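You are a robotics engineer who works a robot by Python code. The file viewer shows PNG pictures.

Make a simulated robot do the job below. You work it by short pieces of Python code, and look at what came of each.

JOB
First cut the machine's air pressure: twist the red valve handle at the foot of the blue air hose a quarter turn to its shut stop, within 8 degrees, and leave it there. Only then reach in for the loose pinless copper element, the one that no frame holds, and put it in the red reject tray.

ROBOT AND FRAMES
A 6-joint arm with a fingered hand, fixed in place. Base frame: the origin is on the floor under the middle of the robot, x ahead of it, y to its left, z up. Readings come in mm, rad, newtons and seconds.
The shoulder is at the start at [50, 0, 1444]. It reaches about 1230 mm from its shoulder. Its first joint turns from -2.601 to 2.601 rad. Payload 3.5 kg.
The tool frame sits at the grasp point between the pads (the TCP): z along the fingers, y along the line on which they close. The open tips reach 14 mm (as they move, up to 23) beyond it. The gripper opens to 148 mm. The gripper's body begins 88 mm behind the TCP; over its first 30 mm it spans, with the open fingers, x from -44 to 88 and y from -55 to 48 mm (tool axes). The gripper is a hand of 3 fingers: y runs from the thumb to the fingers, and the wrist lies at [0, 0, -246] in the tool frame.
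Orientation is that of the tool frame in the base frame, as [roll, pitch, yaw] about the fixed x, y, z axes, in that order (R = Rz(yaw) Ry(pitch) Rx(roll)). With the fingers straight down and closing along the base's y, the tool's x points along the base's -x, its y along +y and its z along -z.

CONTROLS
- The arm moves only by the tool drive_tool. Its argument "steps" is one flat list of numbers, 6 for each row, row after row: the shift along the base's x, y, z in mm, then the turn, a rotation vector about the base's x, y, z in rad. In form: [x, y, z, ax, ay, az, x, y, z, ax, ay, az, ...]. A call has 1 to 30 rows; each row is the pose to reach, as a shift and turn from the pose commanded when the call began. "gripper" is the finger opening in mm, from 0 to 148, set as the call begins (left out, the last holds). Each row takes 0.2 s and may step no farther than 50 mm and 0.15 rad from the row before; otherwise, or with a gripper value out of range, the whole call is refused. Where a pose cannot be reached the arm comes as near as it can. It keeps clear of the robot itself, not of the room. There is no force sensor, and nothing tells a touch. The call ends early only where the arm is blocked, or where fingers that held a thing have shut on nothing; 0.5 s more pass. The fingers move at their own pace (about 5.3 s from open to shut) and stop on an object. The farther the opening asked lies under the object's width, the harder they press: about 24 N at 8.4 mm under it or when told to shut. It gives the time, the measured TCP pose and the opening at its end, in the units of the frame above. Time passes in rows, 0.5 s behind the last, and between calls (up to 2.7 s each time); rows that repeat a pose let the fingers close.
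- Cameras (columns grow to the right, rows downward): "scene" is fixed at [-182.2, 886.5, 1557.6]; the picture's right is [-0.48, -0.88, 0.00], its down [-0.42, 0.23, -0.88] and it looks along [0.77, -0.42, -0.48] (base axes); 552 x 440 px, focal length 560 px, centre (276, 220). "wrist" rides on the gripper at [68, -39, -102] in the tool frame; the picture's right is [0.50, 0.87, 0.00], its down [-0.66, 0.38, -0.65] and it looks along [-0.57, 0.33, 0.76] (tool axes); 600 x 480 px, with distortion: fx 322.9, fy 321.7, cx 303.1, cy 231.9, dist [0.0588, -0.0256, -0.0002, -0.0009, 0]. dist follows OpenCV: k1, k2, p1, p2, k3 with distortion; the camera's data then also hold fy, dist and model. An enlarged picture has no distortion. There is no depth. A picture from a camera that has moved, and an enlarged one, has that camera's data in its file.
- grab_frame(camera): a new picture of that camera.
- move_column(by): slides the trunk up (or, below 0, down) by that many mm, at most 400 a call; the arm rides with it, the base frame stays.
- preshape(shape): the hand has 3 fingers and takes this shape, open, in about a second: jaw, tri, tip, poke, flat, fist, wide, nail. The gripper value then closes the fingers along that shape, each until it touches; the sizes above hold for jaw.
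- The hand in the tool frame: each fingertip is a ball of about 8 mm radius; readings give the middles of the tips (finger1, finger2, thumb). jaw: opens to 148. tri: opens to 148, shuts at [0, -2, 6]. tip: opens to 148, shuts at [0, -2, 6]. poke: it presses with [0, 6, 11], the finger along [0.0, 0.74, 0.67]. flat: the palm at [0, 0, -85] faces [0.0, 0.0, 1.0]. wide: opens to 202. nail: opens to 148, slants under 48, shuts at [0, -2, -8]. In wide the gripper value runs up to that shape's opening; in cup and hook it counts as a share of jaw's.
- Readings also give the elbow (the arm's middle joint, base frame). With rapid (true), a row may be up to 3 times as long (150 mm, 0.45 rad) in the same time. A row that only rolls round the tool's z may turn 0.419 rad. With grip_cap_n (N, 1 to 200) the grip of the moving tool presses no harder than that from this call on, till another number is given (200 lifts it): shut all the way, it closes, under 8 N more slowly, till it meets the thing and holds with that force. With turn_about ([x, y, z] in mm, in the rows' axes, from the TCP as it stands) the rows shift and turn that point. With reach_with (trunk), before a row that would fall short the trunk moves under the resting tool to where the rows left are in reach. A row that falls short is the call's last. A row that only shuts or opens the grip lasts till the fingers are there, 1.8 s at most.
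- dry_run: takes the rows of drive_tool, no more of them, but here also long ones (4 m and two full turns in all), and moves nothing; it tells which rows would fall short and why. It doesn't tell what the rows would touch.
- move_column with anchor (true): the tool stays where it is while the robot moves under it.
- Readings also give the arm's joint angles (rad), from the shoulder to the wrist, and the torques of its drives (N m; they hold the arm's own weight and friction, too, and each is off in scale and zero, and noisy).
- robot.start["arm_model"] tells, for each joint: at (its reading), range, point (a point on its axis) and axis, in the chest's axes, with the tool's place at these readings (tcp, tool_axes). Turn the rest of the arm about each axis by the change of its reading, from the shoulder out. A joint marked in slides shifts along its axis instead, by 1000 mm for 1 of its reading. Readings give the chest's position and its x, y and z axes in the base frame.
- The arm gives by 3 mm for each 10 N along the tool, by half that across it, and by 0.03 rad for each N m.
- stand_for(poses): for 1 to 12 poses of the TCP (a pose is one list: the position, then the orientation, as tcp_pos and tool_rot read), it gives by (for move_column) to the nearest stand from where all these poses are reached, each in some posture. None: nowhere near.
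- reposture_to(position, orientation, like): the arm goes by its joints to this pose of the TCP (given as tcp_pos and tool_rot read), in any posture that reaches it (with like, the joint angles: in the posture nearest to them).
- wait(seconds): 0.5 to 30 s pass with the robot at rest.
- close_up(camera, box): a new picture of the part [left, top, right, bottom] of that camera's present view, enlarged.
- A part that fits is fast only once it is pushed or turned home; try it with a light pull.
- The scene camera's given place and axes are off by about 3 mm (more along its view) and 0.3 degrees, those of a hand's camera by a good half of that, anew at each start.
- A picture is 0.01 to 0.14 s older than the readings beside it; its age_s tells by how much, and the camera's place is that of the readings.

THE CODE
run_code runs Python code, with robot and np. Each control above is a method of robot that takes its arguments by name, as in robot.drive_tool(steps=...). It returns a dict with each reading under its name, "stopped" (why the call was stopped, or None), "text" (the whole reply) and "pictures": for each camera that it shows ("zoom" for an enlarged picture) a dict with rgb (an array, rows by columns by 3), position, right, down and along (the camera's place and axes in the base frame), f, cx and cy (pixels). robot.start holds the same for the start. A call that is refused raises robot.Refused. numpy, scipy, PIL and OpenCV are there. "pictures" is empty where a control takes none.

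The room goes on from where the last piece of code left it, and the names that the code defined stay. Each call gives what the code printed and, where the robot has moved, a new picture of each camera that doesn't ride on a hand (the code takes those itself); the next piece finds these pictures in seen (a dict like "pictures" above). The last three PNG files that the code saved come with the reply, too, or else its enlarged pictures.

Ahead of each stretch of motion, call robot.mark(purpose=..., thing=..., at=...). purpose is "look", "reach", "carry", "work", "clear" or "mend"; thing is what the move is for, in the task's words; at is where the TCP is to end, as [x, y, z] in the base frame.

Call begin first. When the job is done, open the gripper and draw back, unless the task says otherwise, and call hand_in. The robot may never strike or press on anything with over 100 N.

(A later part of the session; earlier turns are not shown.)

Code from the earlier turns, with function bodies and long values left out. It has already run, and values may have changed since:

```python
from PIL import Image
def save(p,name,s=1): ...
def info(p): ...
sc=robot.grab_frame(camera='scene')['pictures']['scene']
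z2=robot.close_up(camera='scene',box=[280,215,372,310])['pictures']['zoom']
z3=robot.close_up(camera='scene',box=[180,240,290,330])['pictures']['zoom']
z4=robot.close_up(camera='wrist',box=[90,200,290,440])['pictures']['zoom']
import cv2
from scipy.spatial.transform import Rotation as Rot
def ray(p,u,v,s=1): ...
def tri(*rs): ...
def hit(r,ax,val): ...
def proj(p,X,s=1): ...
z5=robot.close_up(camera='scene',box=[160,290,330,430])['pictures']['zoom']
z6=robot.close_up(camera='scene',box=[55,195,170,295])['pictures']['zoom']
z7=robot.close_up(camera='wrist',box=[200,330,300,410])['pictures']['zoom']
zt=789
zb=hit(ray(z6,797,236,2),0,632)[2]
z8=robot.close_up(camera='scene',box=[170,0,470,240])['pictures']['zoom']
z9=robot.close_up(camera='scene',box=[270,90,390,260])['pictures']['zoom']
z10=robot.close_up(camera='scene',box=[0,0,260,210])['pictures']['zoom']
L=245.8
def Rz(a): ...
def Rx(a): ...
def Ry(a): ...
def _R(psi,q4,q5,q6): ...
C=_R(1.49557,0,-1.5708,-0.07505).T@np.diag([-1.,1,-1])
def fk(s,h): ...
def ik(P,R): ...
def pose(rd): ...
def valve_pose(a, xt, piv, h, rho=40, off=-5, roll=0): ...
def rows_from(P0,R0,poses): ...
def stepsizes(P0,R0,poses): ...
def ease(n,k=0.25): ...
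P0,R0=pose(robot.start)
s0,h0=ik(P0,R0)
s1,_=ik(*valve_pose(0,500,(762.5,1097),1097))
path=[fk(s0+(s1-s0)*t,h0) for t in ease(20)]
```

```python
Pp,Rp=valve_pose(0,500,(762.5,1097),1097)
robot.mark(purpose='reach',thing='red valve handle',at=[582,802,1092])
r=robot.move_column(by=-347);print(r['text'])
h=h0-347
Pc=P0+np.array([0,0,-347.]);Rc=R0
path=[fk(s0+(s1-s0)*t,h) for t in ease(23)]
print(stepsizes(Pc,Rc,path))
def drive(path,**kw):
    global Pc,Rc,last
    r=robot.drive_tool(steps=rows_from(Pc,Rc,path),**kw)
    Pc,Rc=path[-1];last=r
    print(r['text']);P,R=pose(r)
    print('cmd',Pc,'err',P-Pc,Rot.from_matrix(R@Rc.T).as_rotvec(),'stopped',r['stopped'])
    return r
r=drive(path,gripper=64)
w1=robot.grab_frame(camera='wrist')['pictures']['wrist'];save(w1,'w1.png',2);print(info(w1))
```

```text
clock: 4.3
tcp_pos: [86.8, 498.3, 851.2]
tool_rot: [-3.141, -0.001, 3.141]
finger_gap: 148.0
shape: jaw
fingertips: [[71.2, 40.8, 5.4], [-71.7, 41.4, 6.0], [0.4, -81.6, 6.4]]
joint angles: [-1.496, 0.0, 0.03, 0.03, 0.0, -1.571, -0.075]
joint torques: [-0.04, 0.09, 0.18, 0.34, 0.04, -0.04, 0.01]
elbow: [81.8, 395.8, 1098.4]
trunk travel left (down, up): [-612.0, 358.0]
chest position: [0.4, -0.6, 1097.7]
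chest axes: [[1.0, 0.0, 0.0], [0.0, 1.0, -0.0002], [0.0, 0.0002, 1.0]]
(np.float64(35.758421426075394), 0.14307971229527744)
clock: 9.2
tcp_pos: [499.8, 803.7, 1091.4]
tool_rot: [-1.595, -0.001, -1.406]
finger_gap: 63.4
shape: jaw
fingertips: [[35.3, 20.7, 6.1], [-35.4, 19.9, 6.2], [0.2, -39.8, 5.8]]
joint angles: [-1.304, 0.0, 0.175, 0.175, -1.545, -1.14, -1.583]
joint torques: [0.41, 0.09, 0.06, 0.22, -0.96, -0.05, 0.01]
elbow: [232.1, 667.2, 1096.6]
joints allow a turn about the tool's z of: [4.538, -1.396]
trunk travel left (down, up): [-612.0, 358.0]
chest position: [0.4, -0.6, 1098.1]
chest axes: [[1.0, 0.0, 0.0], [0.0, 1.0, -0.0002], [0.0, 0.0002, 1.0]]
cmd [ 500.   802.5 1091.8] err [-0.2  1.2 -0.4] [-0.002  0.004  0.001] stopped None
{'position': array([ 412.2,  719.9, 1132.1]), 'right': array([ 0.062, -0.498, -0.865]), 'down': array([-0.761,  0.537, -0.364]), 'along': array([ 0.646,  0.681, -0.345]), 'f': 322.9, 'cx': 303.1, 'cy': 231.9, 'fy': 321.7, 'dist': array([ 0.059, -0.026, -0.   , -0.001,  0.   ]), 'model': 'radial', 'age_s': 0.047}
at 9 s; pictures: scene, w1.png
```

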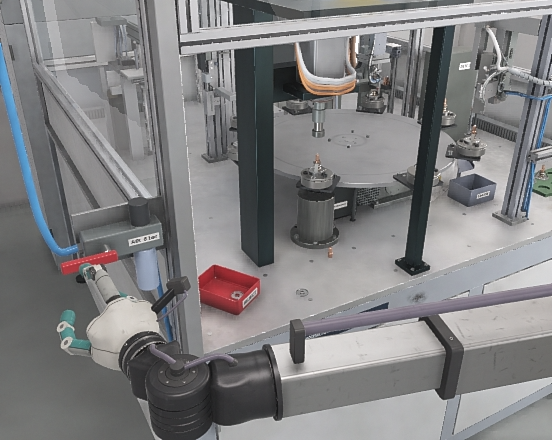

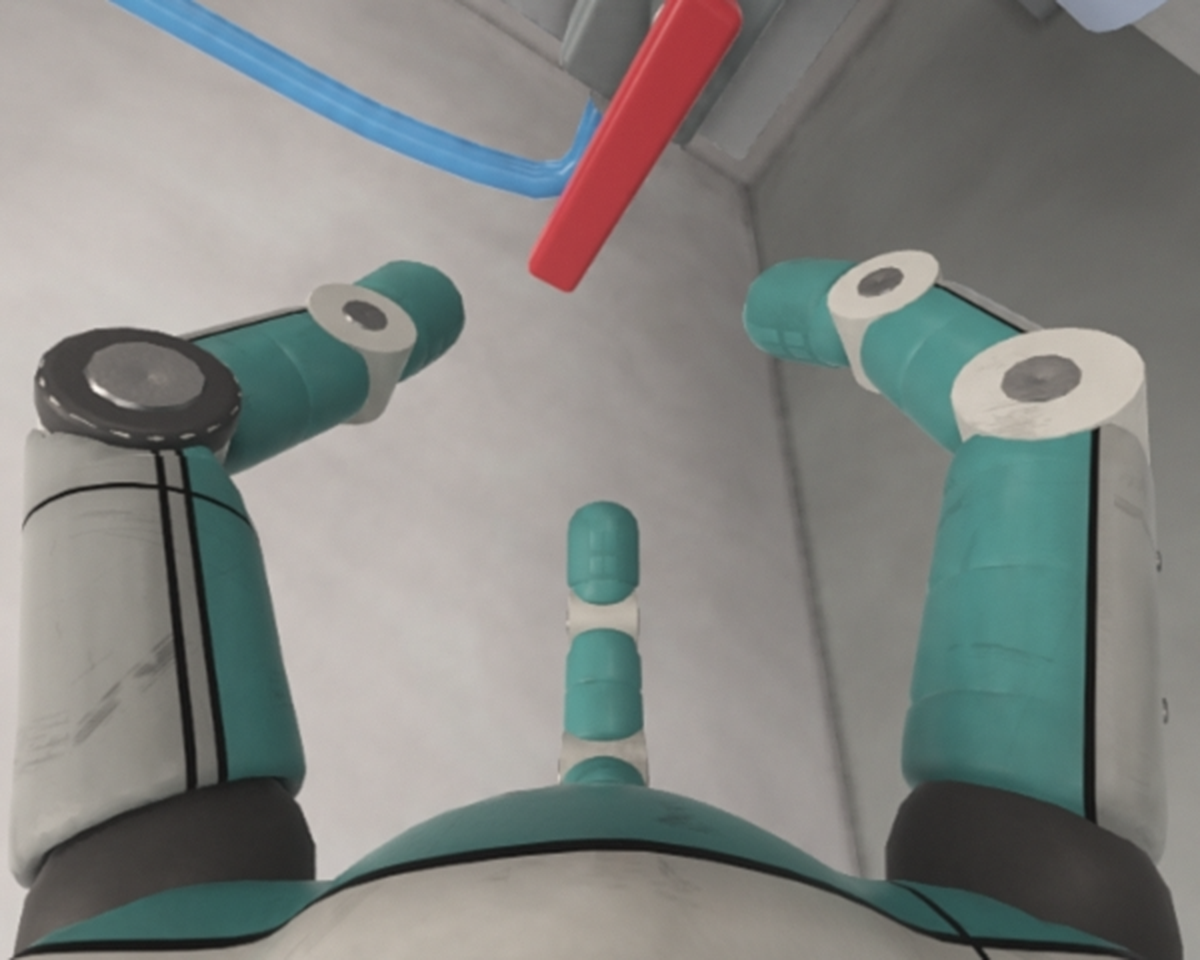

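```python
wz=robot.close_up(camera='wrist',box=[220,0,420,160])['pictures']['zoom'];save(wz,'wz.png',2)
from PIL import ImageDraw
def overlay(p,name,pts=(),lines=(),s=2):
    im=Image.fromarray(np.asarray(p['rgb']).astype('uint8'));im=im.resize((im.width*s,im.height*s),Image.LANCZOS);d=ImageDraw.Draw(im)
    for X in pts:
        u,v=proj(p,X,s);d.ellipse([u-3,v-3,u+3,v+3],outline=(0,255,0))
    for A,B in lines: d.line([*proj(p,A,s),*proj(p,B,s)],fill=(255,255,0))
    im.save(name)
def redmask(p):
    a=np.asarray(p['rgb']).astype(float);return ((a[...,0]-a[...,1]>55)&(a[...,0]-a[...,2]>45)).astype('uint8')
def contour(m):
    cs,_=cv2.findContours(m,cv2.RETR_EXTERNAL,cv2.CHAIN_APPROX_NONE);c=max(cs,key=cv2.contourArea)[:,0,:].astype(float)
    H,W=m.shape;return c[(c[:,0]>2)&(c[:,1]>2)&(c[:,0]<W-3)&(c[:,1]<H-3)]
from scipy.optimize import least_squares
import itertools
sph=Rot.random(150,random_state=0).apply([0,0,1])
def boxpts(b,rr=2.0,a=0,piv=(0,0)):
    cs=np.array(list(itertools.product((b[0]+rr,b[1]-rr),(b[2]+rr,b[3]-rr),(b[4]+rr,b[5]-rr))))
    X=(cs[:,None,:]+rr*sph[None]).reshape(-1,3);o=np.array([0,*piv])
    return (X-o)@Rx(a).T+o
def projN(p,X):
    d=X-p['position'];z=d@p['along'];return np.c_[d@p['right']/z*p['f']+p['cx'],d@p['down']/z*p.get('fy',p['f'])+p['cy']]
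from scipy.spatial import ConvexHull
def sil_res(p,c,X):
    eq=ConvexHull(projN(p,X)).equations
    return ((c@eq[:,:2].T+eq[:,2]).max(1)+0.5)*((X.mean(0)-p['position'])@p['along'])/p['f']
c6=contour(redmask(z6));cw=contour(redmask(wz))
f=lambda b:np.r_[sil_res(z6,c6,boxpts(b)),sil_res(wz,cw,boxpts(b))]
o=least_squares(f,[578,588,750.5,832.5,1090,1104],loss='soft_l1',f_scale=0.3);hb=o.x;print(hb,np.std(o.fun))
def edges(b):
    cs=list(itertools.product(b[0:2],b[2:4],b[4:6]));return [(p,q) for p in cs for q in cs if sum(x!=y for x,y in zip(p,q))==1]
overlay(wz,'wz.png',lines=edges(hb));overlay(z6,'z6.png',lines=edges(hb)+[((hb[1],762.5,hb[4:6].mean()),(612,762.5,hb[4:6].mean()))])
```

```text
[ 570.919  582.601  749.706  833.336 1093.344 1108.359] 0.7482671602200592
at 9 s; pictures: wz.png, z6.png
```

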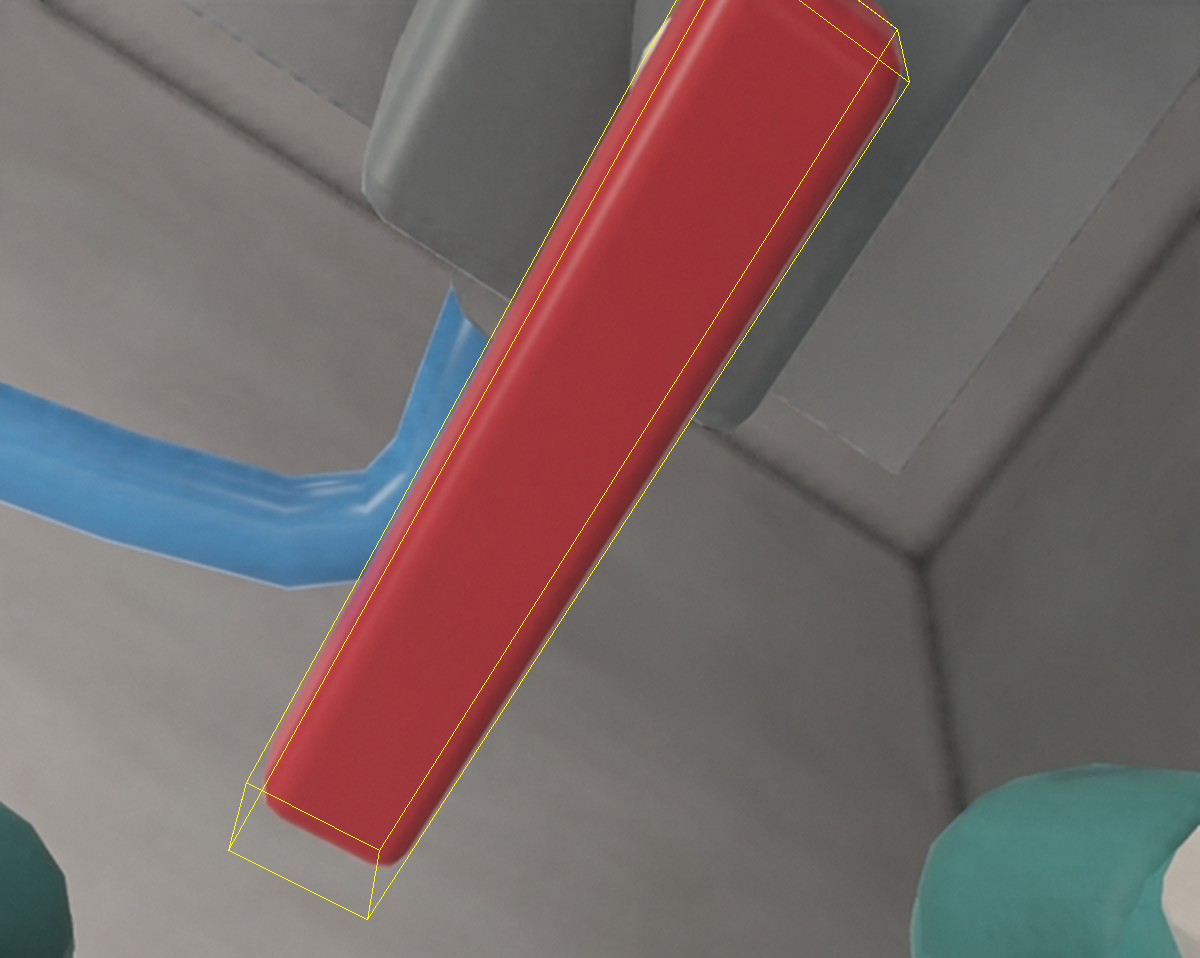

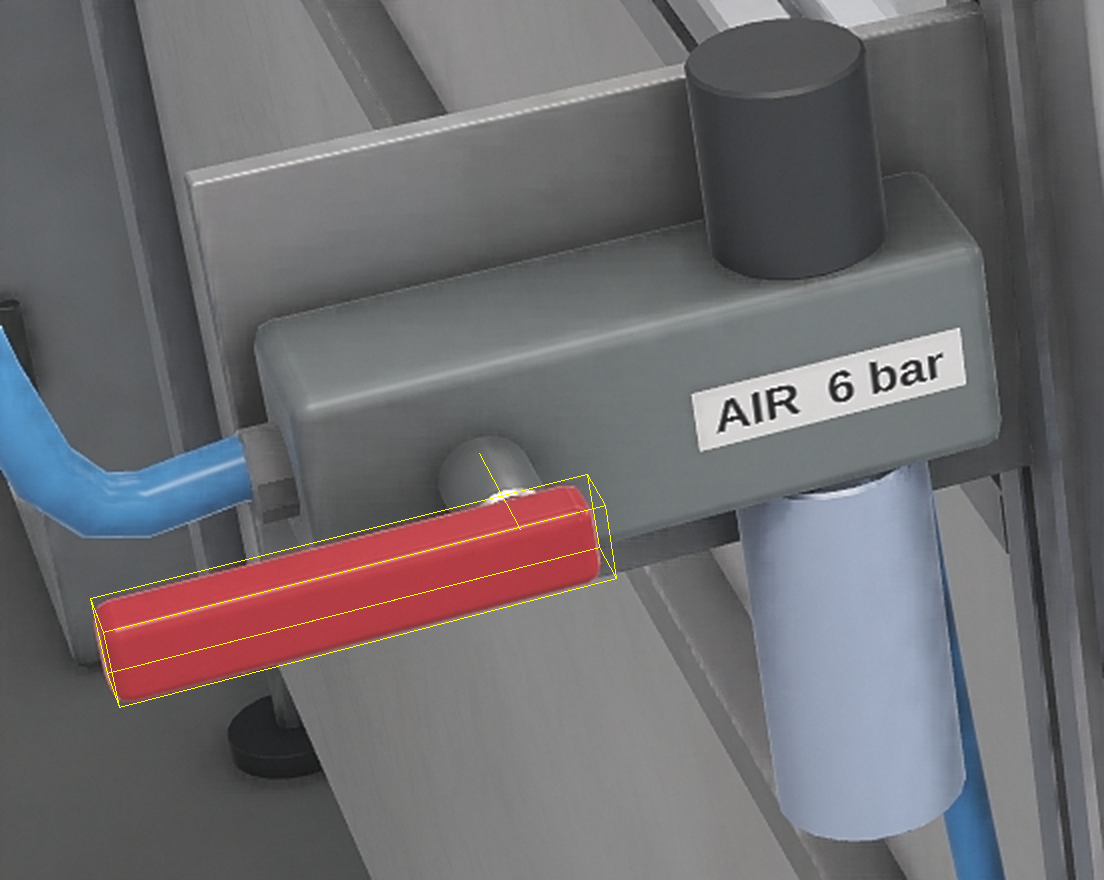

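```python
def shifted(p,d):
    q=dict(p);q['position']=p['position']+d;return q
def f(v):
    X=boxpts(v[:6],rr=v[9])
    return np.r_[sil_res(shifted(z6,v[6:9]),c6,X),sil_res(wz,cw,X),v[6:9]*0.1]
o=least_squares(f,[574,584,750.5,832.5,1093,1107,0,0,0,2],loss='soft_l1',f_scale=0.3);hb=o.x[:6];soff=o.x[6:9];print(o.x,np.std(o.fun))
z6s=shifted(z6,soff);zc=hb[4:6].mean()
print('stem base',hit(ray(z6s,485,479,2),2,zc))
print('block corner',tri(ray(z6s,303,412,2),ray(wz,372,213,2)))
overlay(wz,'wz.png',lines=edges(hb));overlay(z6s,'z6.png',lines=edges(hb)+[((hb[1],760,zc),(607,760,zc))])
P,R=pose(last)
tips=[P+R@np.array(t) for t in last['fingertips']]
def ring(p,X,rad,n=24):
    d=X-p['position'];d/=np.linalg.norm(d);a=np.cross(d,[0,0,1.]);a/=np.linalg.norm(a);b=np.cross(d,a)
    q=[X+rad*(np.cos(t)*a+np.sin(t)*b) for t in np.linspace(0,2*np.pi,n+1)];return list(zip(q,q[1:]))
overlay(w1,'w1.png',pts=tips,lines=sum([ring(w1,t,8) for t in tips],[]))
```

```text
[ 575.999  588.267  749.735  832.141 1091.918 1107.761    2.638   -1.35
    0.719    3.069] 0.09148144481421815
stem base [ 608.163  762.019 1099.84 ]
block corner (array([ 610.912,  790.357, 1119.691]), [0.6, 0.6])
at 9 s; pictures: wz.png, z6.png, w1.png
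```

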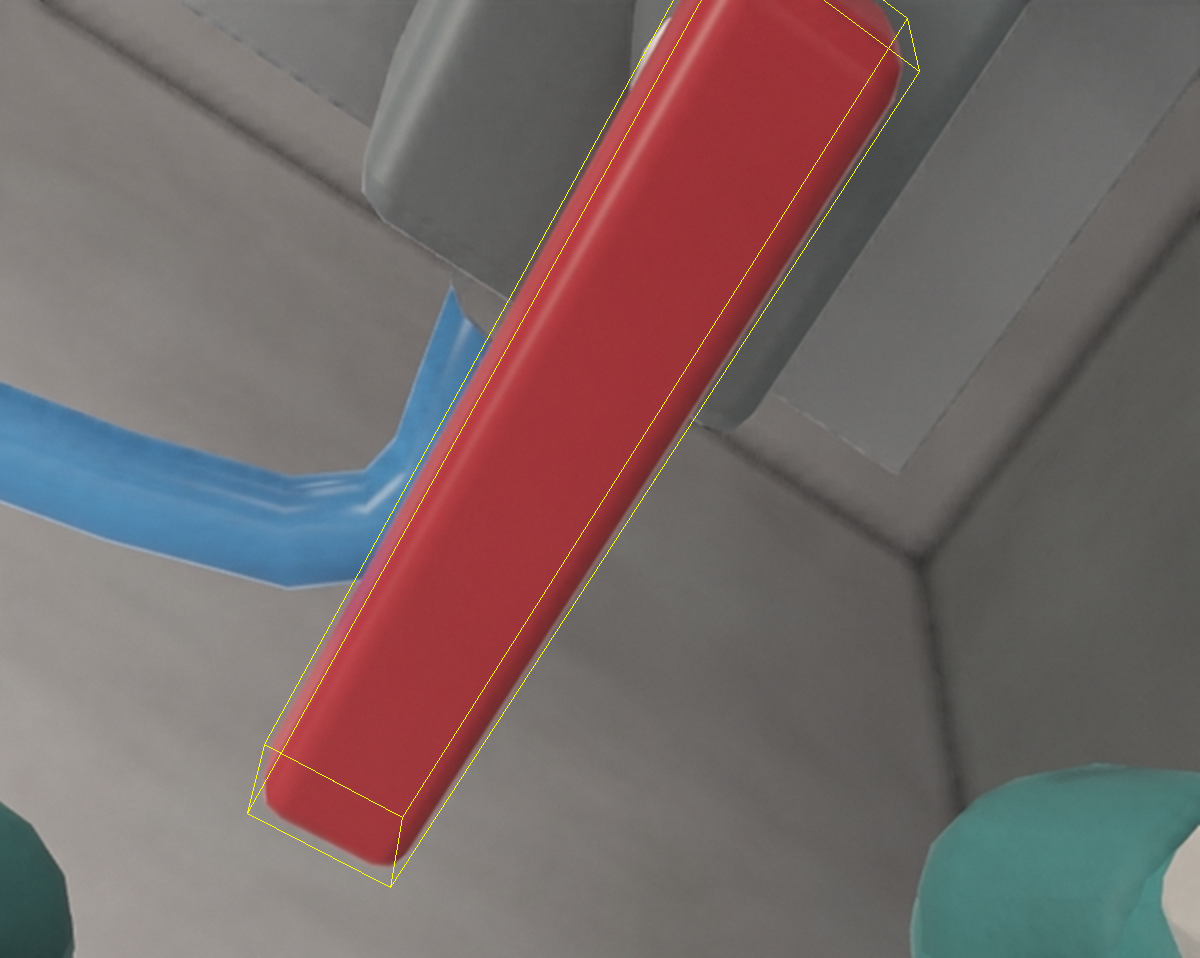

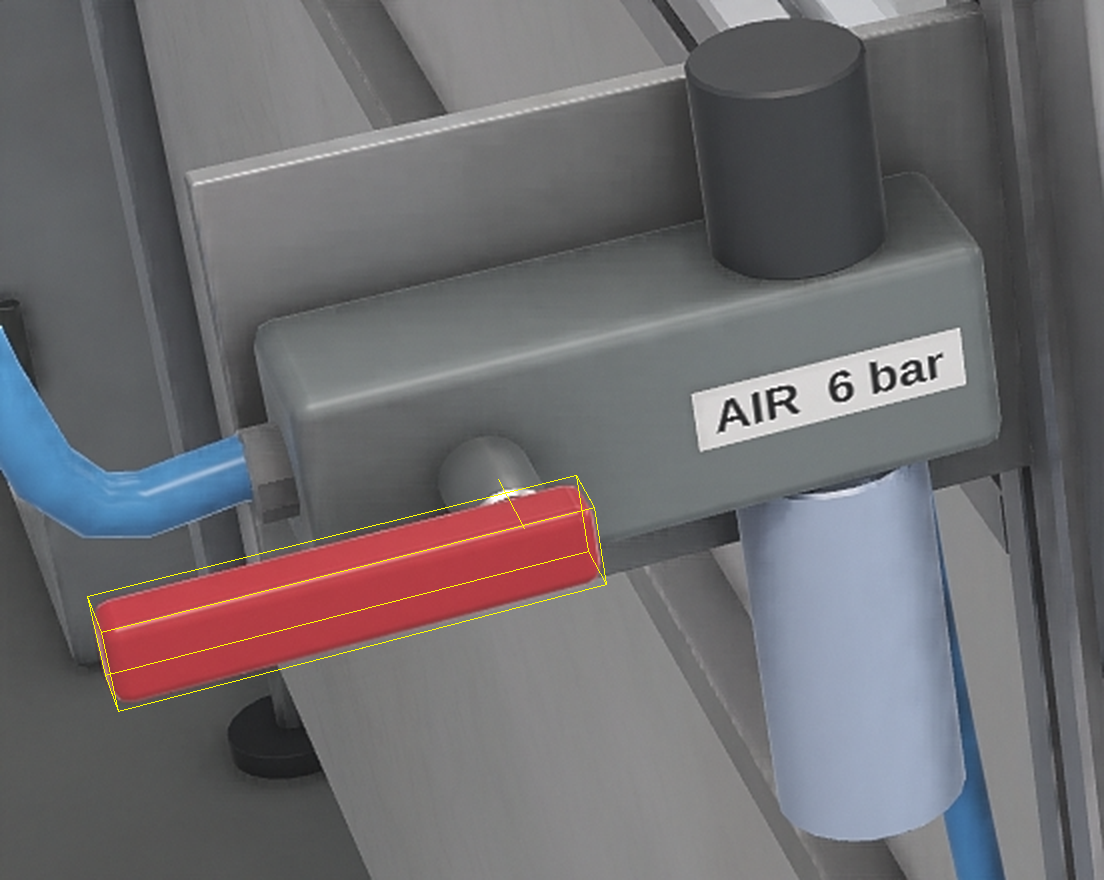

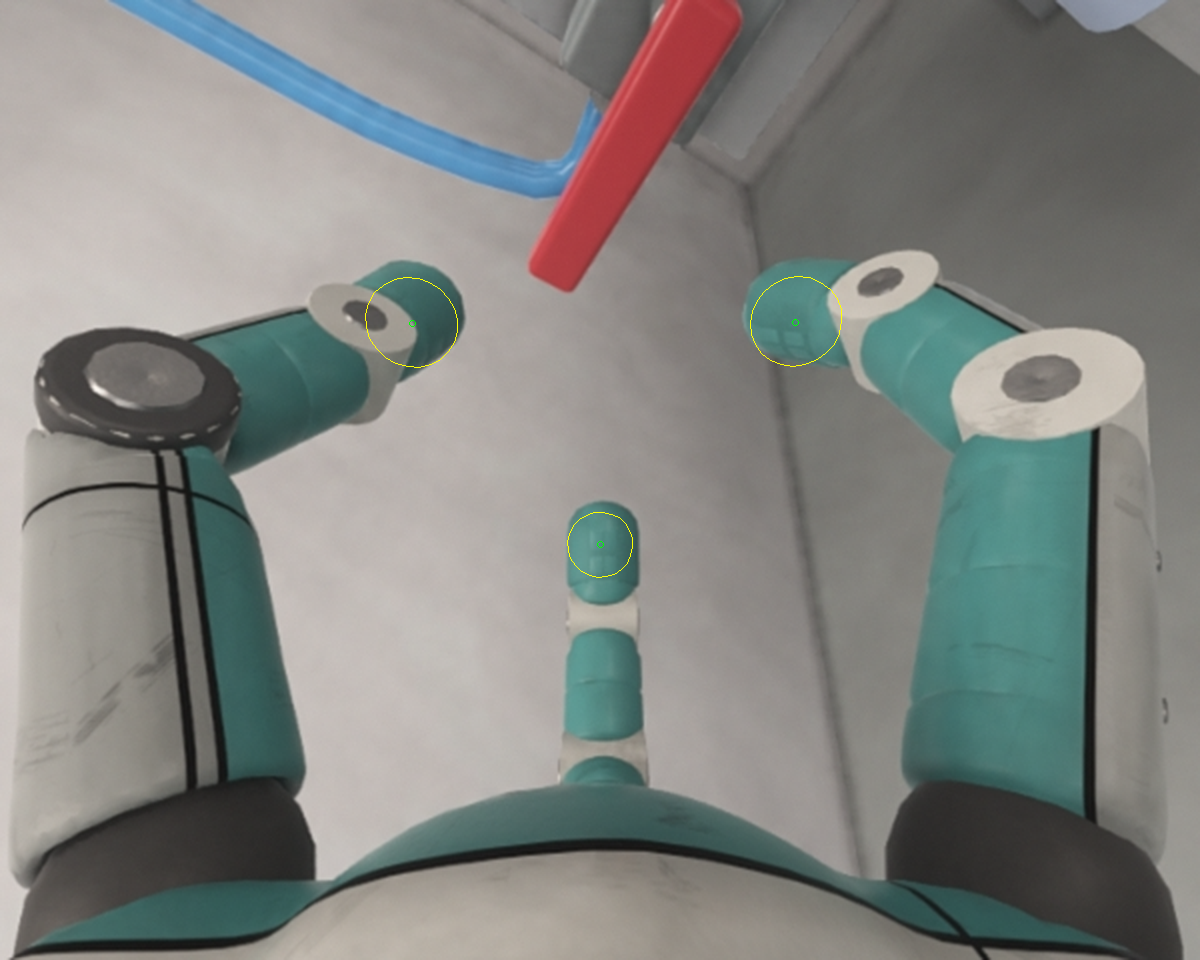

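```python
piv=(761.5,1100.0)
vp=lambda a,x=579,roll=0: valve_pose(a,x,piv,h,rho=38,off=-5.3,roll=roll)
sa,_=ik(Pc,Rc);sb,_=ik(*vp(0))
path=[fk(sa+(sb-sa)*t,h) for t in ease(7,0.35)]
print(np.array([p for p,_ in path]))
robot.mark(purpose='reach',thing='red valve handle',at=[float(v) for v in path[-1][0]])
r=drive(path,gripper=54)
w2=robot.grab_frame(camera='wrist')['pictures']['wrist'];overlay(w2,'w2.png',lines=edges(hb))
if r['stopped'] is None:
    r=drive([(Pc,Rc)],gripper=0)
    w3=robot.grab_frame(camera='wrist')['pictures']['wrist'];overlay(w3,'w3.png',lines=edges(hb))
    z=robot.close_up(camera='scene',box=[40,200,170,320])['pictures']['zoom'];save(z,'z.png',2)
```

```text
[[ 503.437  802.536 1091.932]
 [ 513.775  802.552 1092.326]
 [ 530.741  802.281 1092.962]
 [ 547.8    801.636 1093.589]
 [ 564.946  800.615 1094.205]
 [ 575.482  799.803 1094.577]
 [ 579.     799.5   1094.7  ]]
clock: 10.9
tcp_pos: [578.6, 799.6, 1094.5]
tool_rot: [-1.582, 0.002, -1.417]
finger_gap: 55.2
shape: jaw
fingertips: [[31.1, 17.1, 5.8], [-31.2, 16.7, 5.7], [0.9, -35.6, 6.7]]
joint angles: [-1.211, 0.0, 0.187, 0.187, -1.559, -1.054, -1.574]
joint torques: [0.0, 0.09, -0.46, -0.29, -0.8, 0.05, -0.04]
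elbow: [303.6, 669.6, 1098.6]
joints allow a turn about the tool's z of: [4.538, -1.396]
trunk travel left (down, up): [-612.0, 358.0]
chest position: [0.4, -0.6, 1098.1]
chest axes: [[1.0, 0.0, 0.0], [0.0, 1.0, -0.0002], [0.0, 0.0002, 1.0]]
cmd [ 579.   799.5 1094.7] err [-0.4  0.1 -0.2] [ 0.002  0.003 -0.001] stopped None
clock: 14.1
tcp_pos: [583.5, 799.8, 1093.4]
tool_rot: [-1.583, 0.002, -1.414]
finger_gap: 13.1
shape: jaw
fingertips: [[3.4, 3.4, 5.4], [-5.6, 5.1, 5.1], [-0.3, -16.4, 3.8]]
joint angles: [-1.208, 0.0, 0.187, 0.187, -1.557, -1.052, -1.576]
joint torques: [-4.03, 0.1, -3.48, -3.48, -1.35, -0.03, 0.0]
elbow: [310.6, 668.0, 1097.4]
joints allow a turn about the tool's z of: [4.538, -1.396]
trunk travel left (down, up): [-612.0, 358.0]
chest position: [1.4, 0.8, 1096.2]
chest axes: [[1.0, -0.0009, -0.0007], [0.0009, 1.0, -0.0005], [0.0007, 0.0005, 1.0]]
cmd [ 579.   799.5 1094.7] err [ 4.5  0.3 -1.3] [0.001 0.004 0.002] stopped None
at 14 s; pictures: scene, w2.png, w3.png, z.png
```

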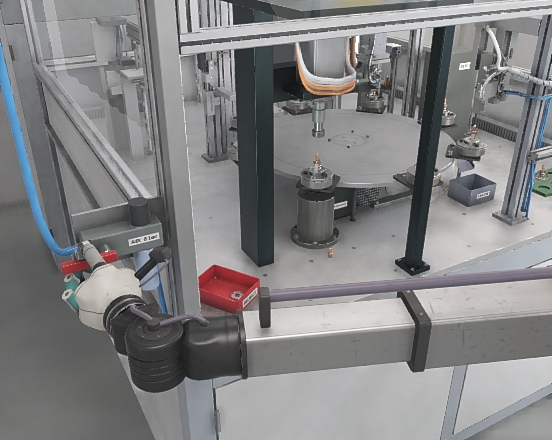

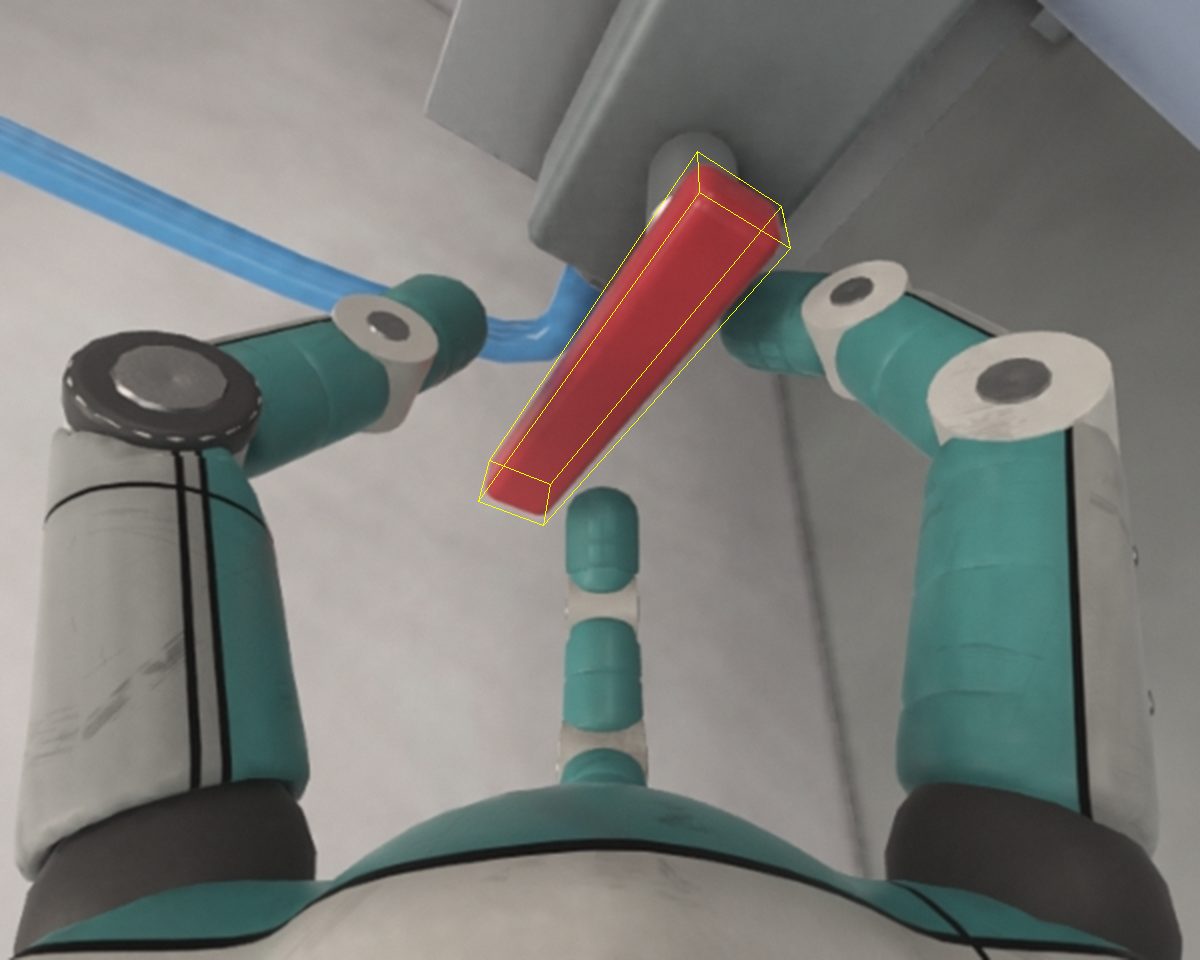

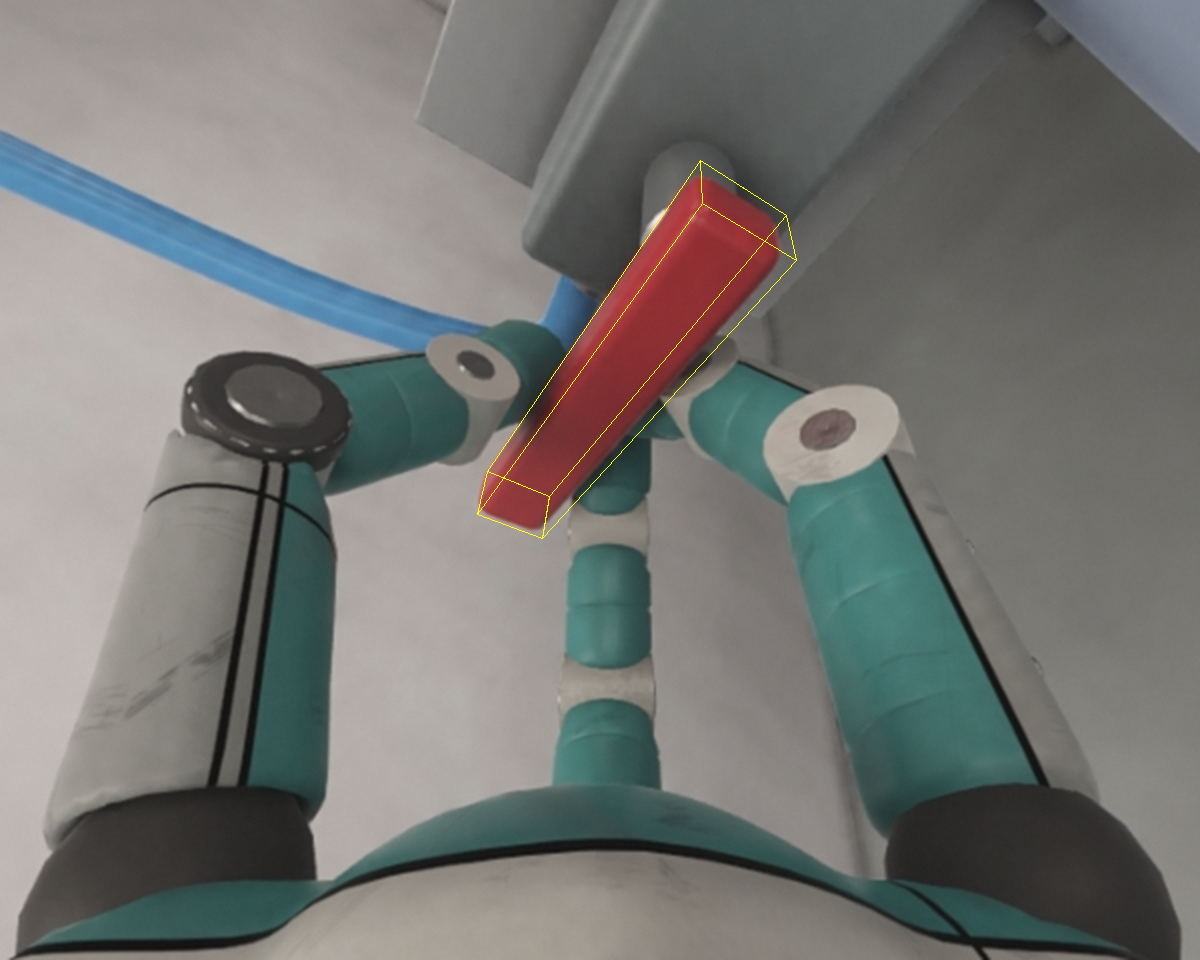

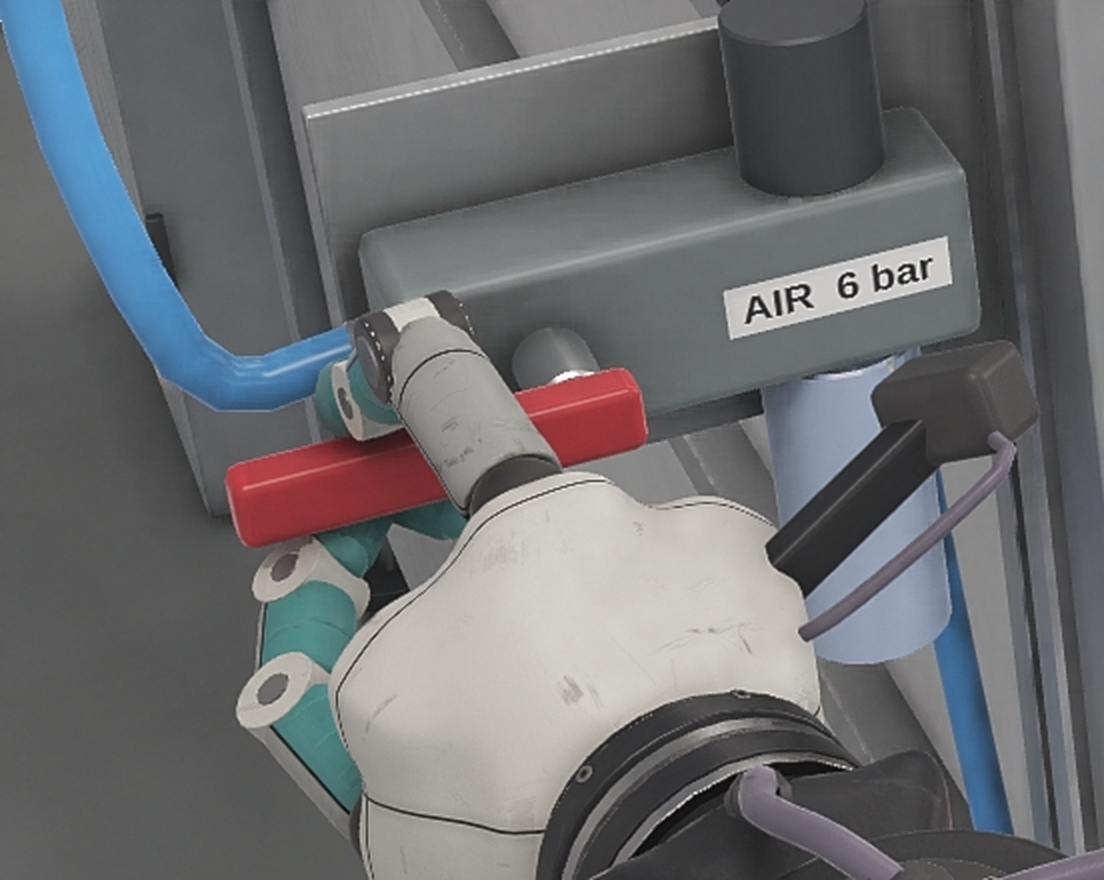

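```python
robot.mark(purpose='work',thing='red valve handle',at=[float(v) for v in vp(np.pi/2)[0]])
r=drive([vp(np.radians(a)) for a in (3,7,11)])
def handle_angle(a0):
    z=robot.close_up(camera='scene',box=[40,190,170,310])['pictures']['zoom'];zs=shifted(z,soff)
    m=redmask(z);yy,xx=np.nonzero(m);c=np.c_[xx,yy].astype(float)
    best=[]
    for a in np.arange(a0-30,a0+20,0.25):
        X=boxpts(hb,3,np.radians(a),(762,zc));rs=sil_res(zs,c,X);best.append((np.maximum(rs,0).sum(),a))
    a=min(best)[1];o=np.array([0,762,zc])
    ed=[(Rx(np.radians(a))@(np.array(A)-o)+o,Rx(np.radians(a))@(np.array(B)-o)+o) for A,B in edges(hb)]
    overlay(zs,'z.png',lines=ed)
    w=robot.grab_frame(camera='wrist')['pictures']['wrist'];overlay(w,'w.png',lines=ed)
    return min(best)
print(handle_angle(11))
```

```text
clock: 15.1
tcp_pos: [584.5, 802.5, 1097.3]
tool_rot: [-1.558, 0.19, -1.407]
finger_gap: 11.0
shape: jaw
fingertips: [[6.4, 3.7, 4.9], [-0.7, 11.8, 3.7], [-0.2, -12.9, 2.2]]
joint angles: [-1.206, 0.0, 0.187, 0.187, -1.588, -1.044, -1.372]
joint torques: [-5.32, 0.09, -3.89, -3.9, -4.36, -0.08, -0.02]
elbow: [304.6, 664.9, 1096.1]
joints allow a turn about the tool's z of: [4.363, -1.571]
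trunk travel left (down, up): [-612.0, 358.0]
chest position: [1.0, 1.5, 1097.6]
chest axes: [[1.0, -0.0002, -0.0016], [0.0002, 1.0, -0.0016], [0.0016, 0.0016, 1.0]]
cmd [ 579.     799.813 1102.048] err [ 5.5    2.687 -4.748] [-0.001  0.009  0.005] stopped None
(np.float64(4.348864841637212), np.float64(0.25))
at 15 s; pictures: scene, z.png, w.png
```

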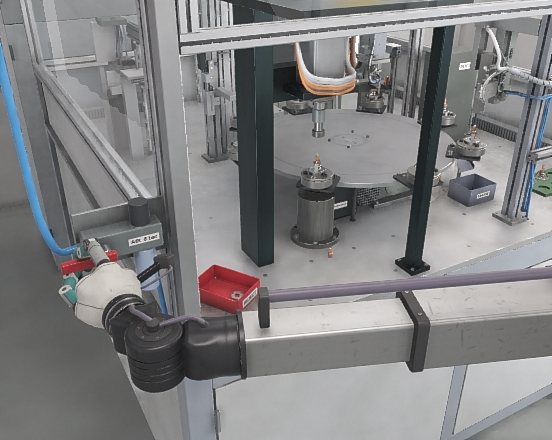

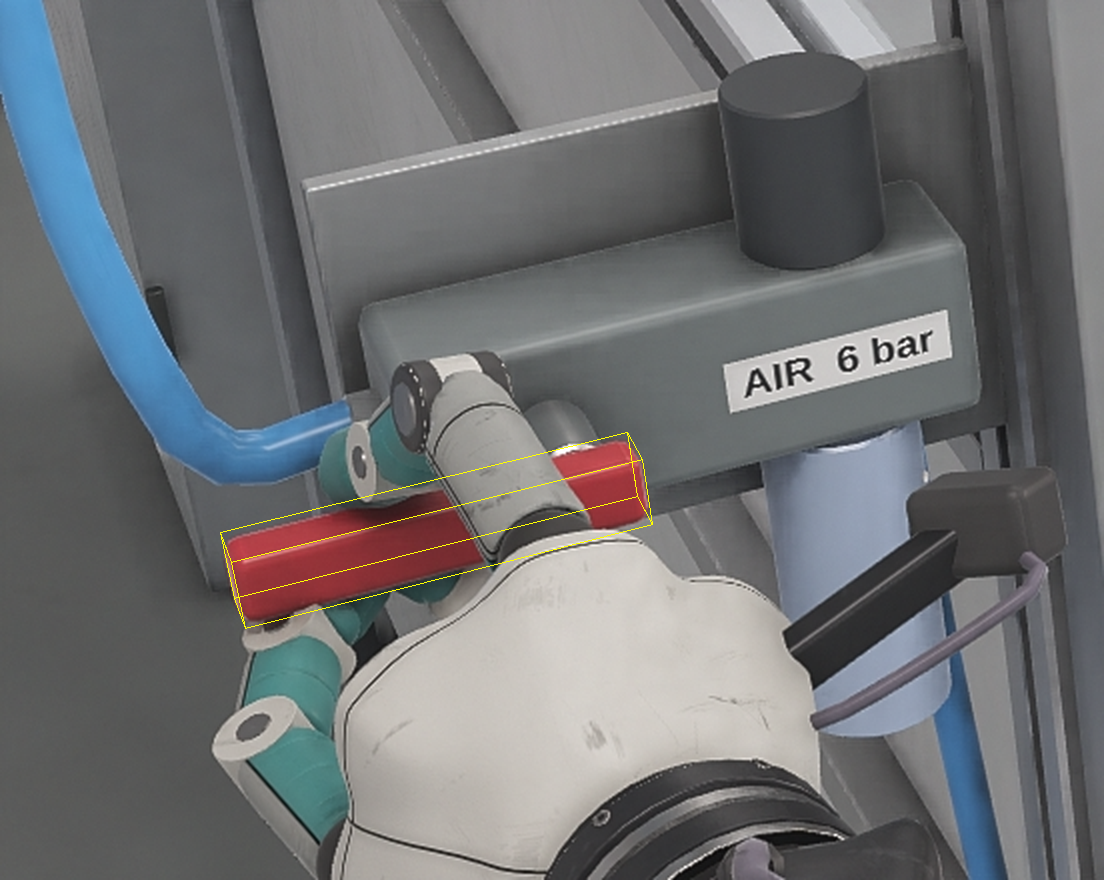

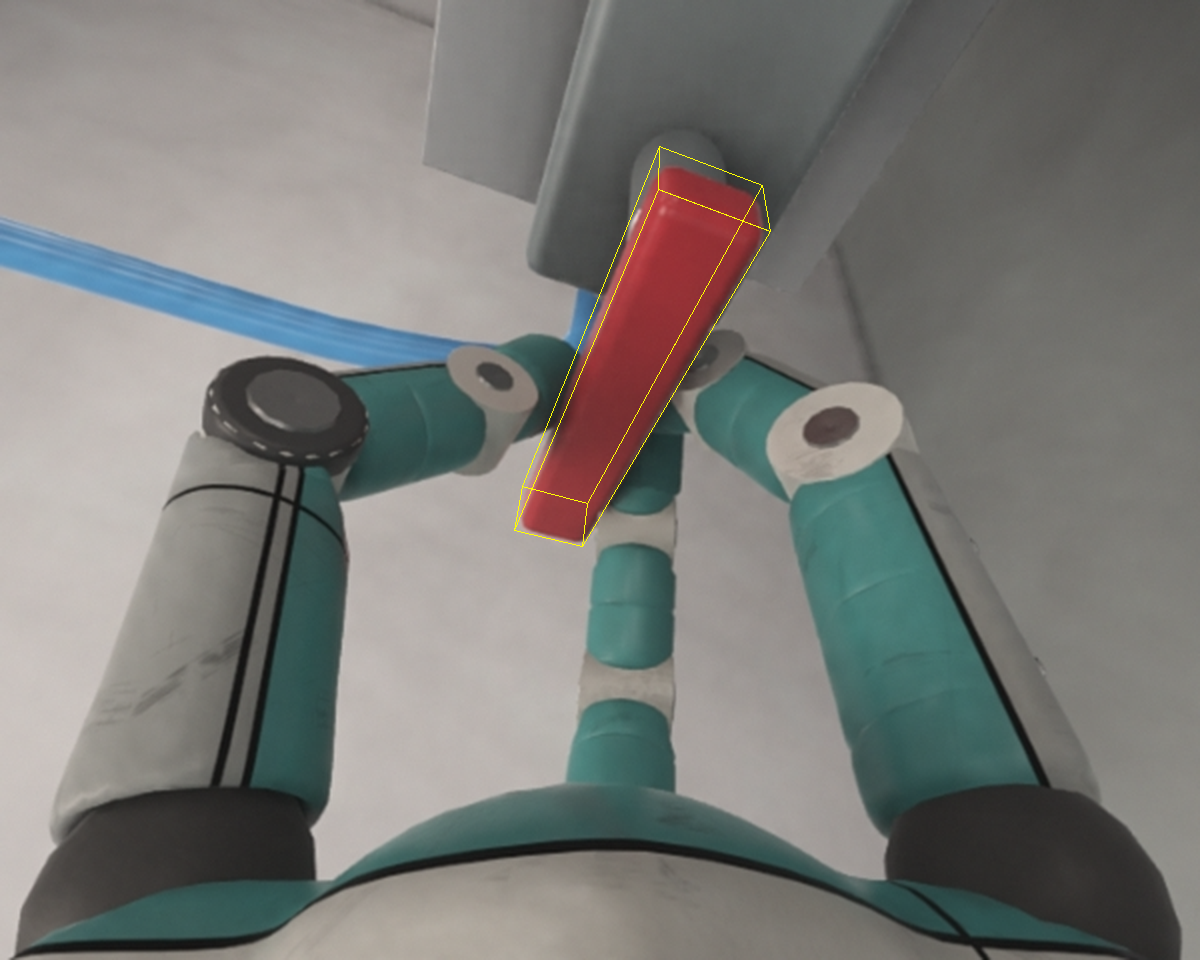

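```python
rl=lambda a: max(0,-a)*0.004
vq=lambda a,x=579: vp(np.radians(a),x,roll=rl(a))
robot.mark(purpose='work',thing='red valve handle',at=[float(v) for v in vq(-90)[0]])
r=drive([vq(a) for a in (7,1,-5,-11,-16)])
print(handle_angle(-5))
```

```text
clock: 16.4
tcp_pos: [585.5, 797.3, 1083.2]
tool_rot: [-1.621, -0.203, -1.414]
finger_gap: 11.1
shape: jaw
fingertips: [[4.5, 1.2, 4.6], [-1.9, 7.0, 3.5], [0.5, -14.8, 4.4]]
joint angles: [-1.206, 0.0, 0.188, 0.188, -1.515, -1.061, -1.801]
joint torques: [-7.37, 0.1, -6.32, -6.42, -0.96, -0.45, -0.25]
elbow: [306.8, 667.6, 1095.9]
joints allow a turn about the tool's z of: [4.712, -1.047]
trunk travel left (down, up): [-612.0, 358.0]
chest position: [1.4, 0.6, 1096.7]
chest axes: [[1.0, -0.0003, -0.0011], [0.0003, 1.0, -0.0005], [0.0011, 0.0005, 1.0]]
cmd [ 579.     796.567 1084.431] err [ 6.5    0.733 -1.231] [0.009 0.    0.003] stopped None
(np.float64(8.60341891500858), np.float64(-15.0))
at 16 s; pictures: scene, z.png, w.png
```

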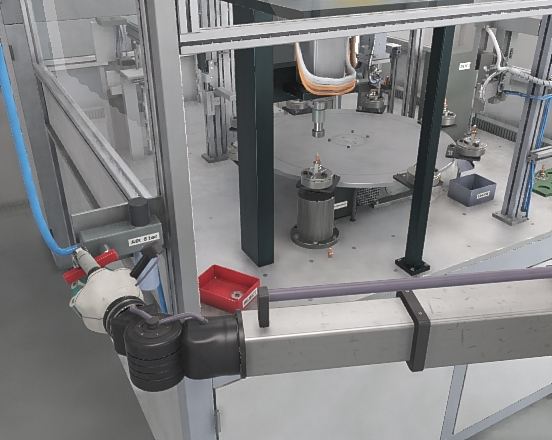

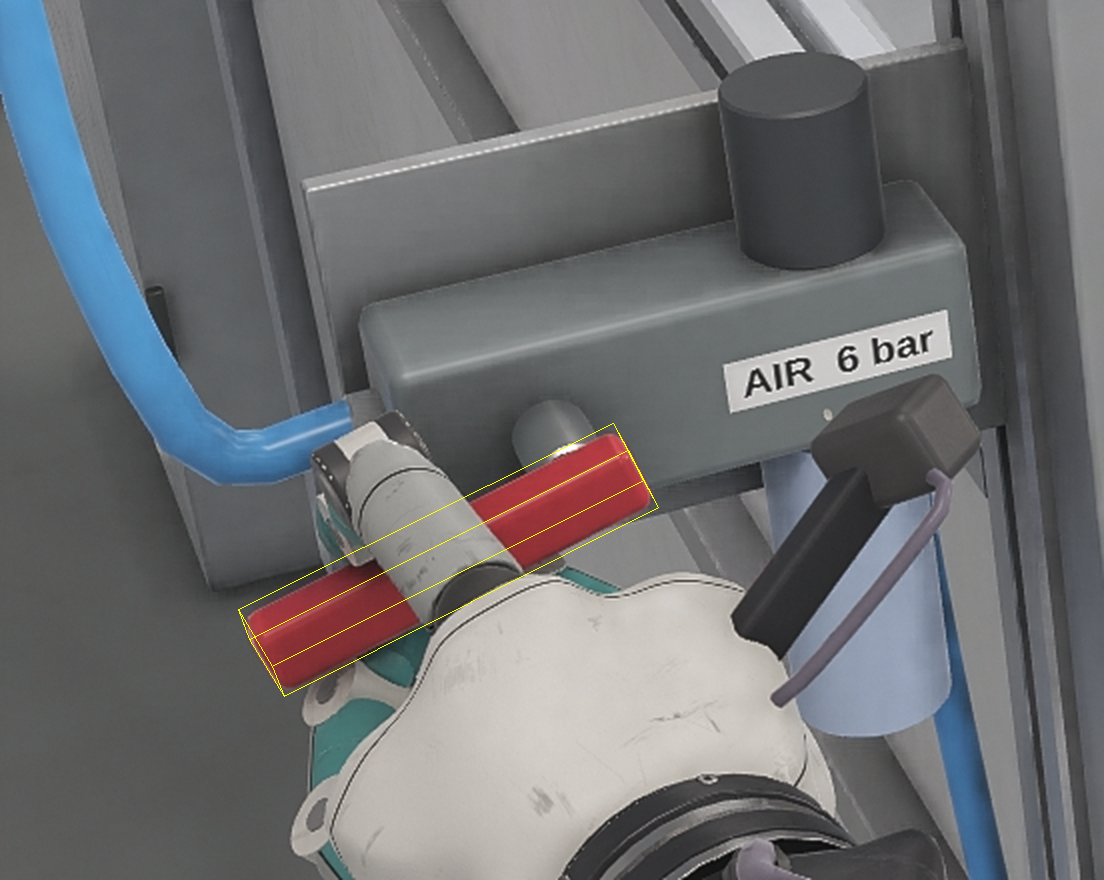

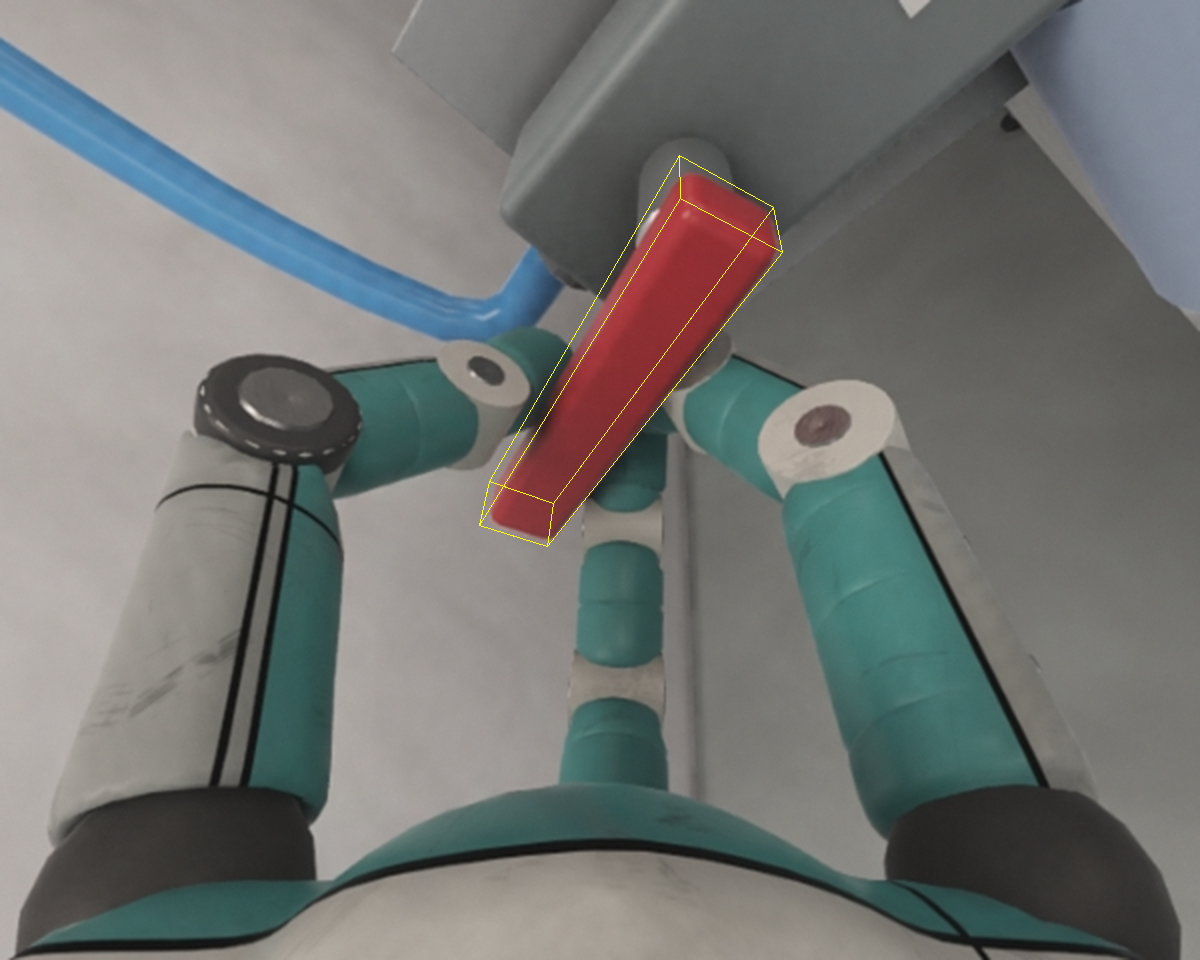

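```python
rl=lambda a: max(0,-a)*0.0036
ts=ease(15,0.2)
path=[vq(-16-77*t,579+3*min(1,3*t)) for t in ts]
print(stepsizes(Pc,Rc,path),ik(*path[-1]))
d=robot.dry_run(steps=rows_from(Pc,Rc,path))['text'];print(d)
if d.startswith('every'):
    r=drive(path)
    print(handle_angle(-85))
```

```text
(np.float64(4.35963950127357), 0.08945932101369022) (array([  1.208, 814.403,  -1.422,  -1.242,  -2.911]), np.float64(1096.7998339328487))
every row is in reach
fingertips at the last pose, as now bent (base frame): [[588.0, 752.0, 1066.0], [586.0, 748.0, 1058.0], [587.0, 769.0, 1066.0]]
clock: 19.8
tcp_pos: [587.8, 756.0, 1057.7]
tool_rot: [-2.068, -1.252, -1.126]
finger_gap: 11.0
shape: jaw
fingertips: [[4.8, -2.0, 4.2], [-3.6, 4.8, 4.5], [0.5, -14.8, 4.4]]
joint angles: [-1.204, 0.0, 0.188, 0.188, -1.414, -1.236, -2.909]
joint torques: [-4.47, 0.1, -8.1, -8.33, -3.29, -1.42, 0.02]
elbow: [305.2, 668.4, 1098.5]
joints allow a turn about the tool's z of: [5.934, 0.0]
trunk travel left (down, up): [-612.0, 358.0]
chest position: [2.7, 2.0, 1097.4]
chest axes: [[1.0, -0.0001, -0.0014], [0.0001, 1.0, -0.0016], [0.0014, 0.0016, 1.0]]
cmd [ 582.     754.218 1062.329] err [ 5.8    1.782 -4.629] [ 0.004  0.009 -0.002] stopped None
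(np.float64(2.0459090135796436), np.float64(-81.75))
at 20 s; pictures: scene, z.png, w.png
```

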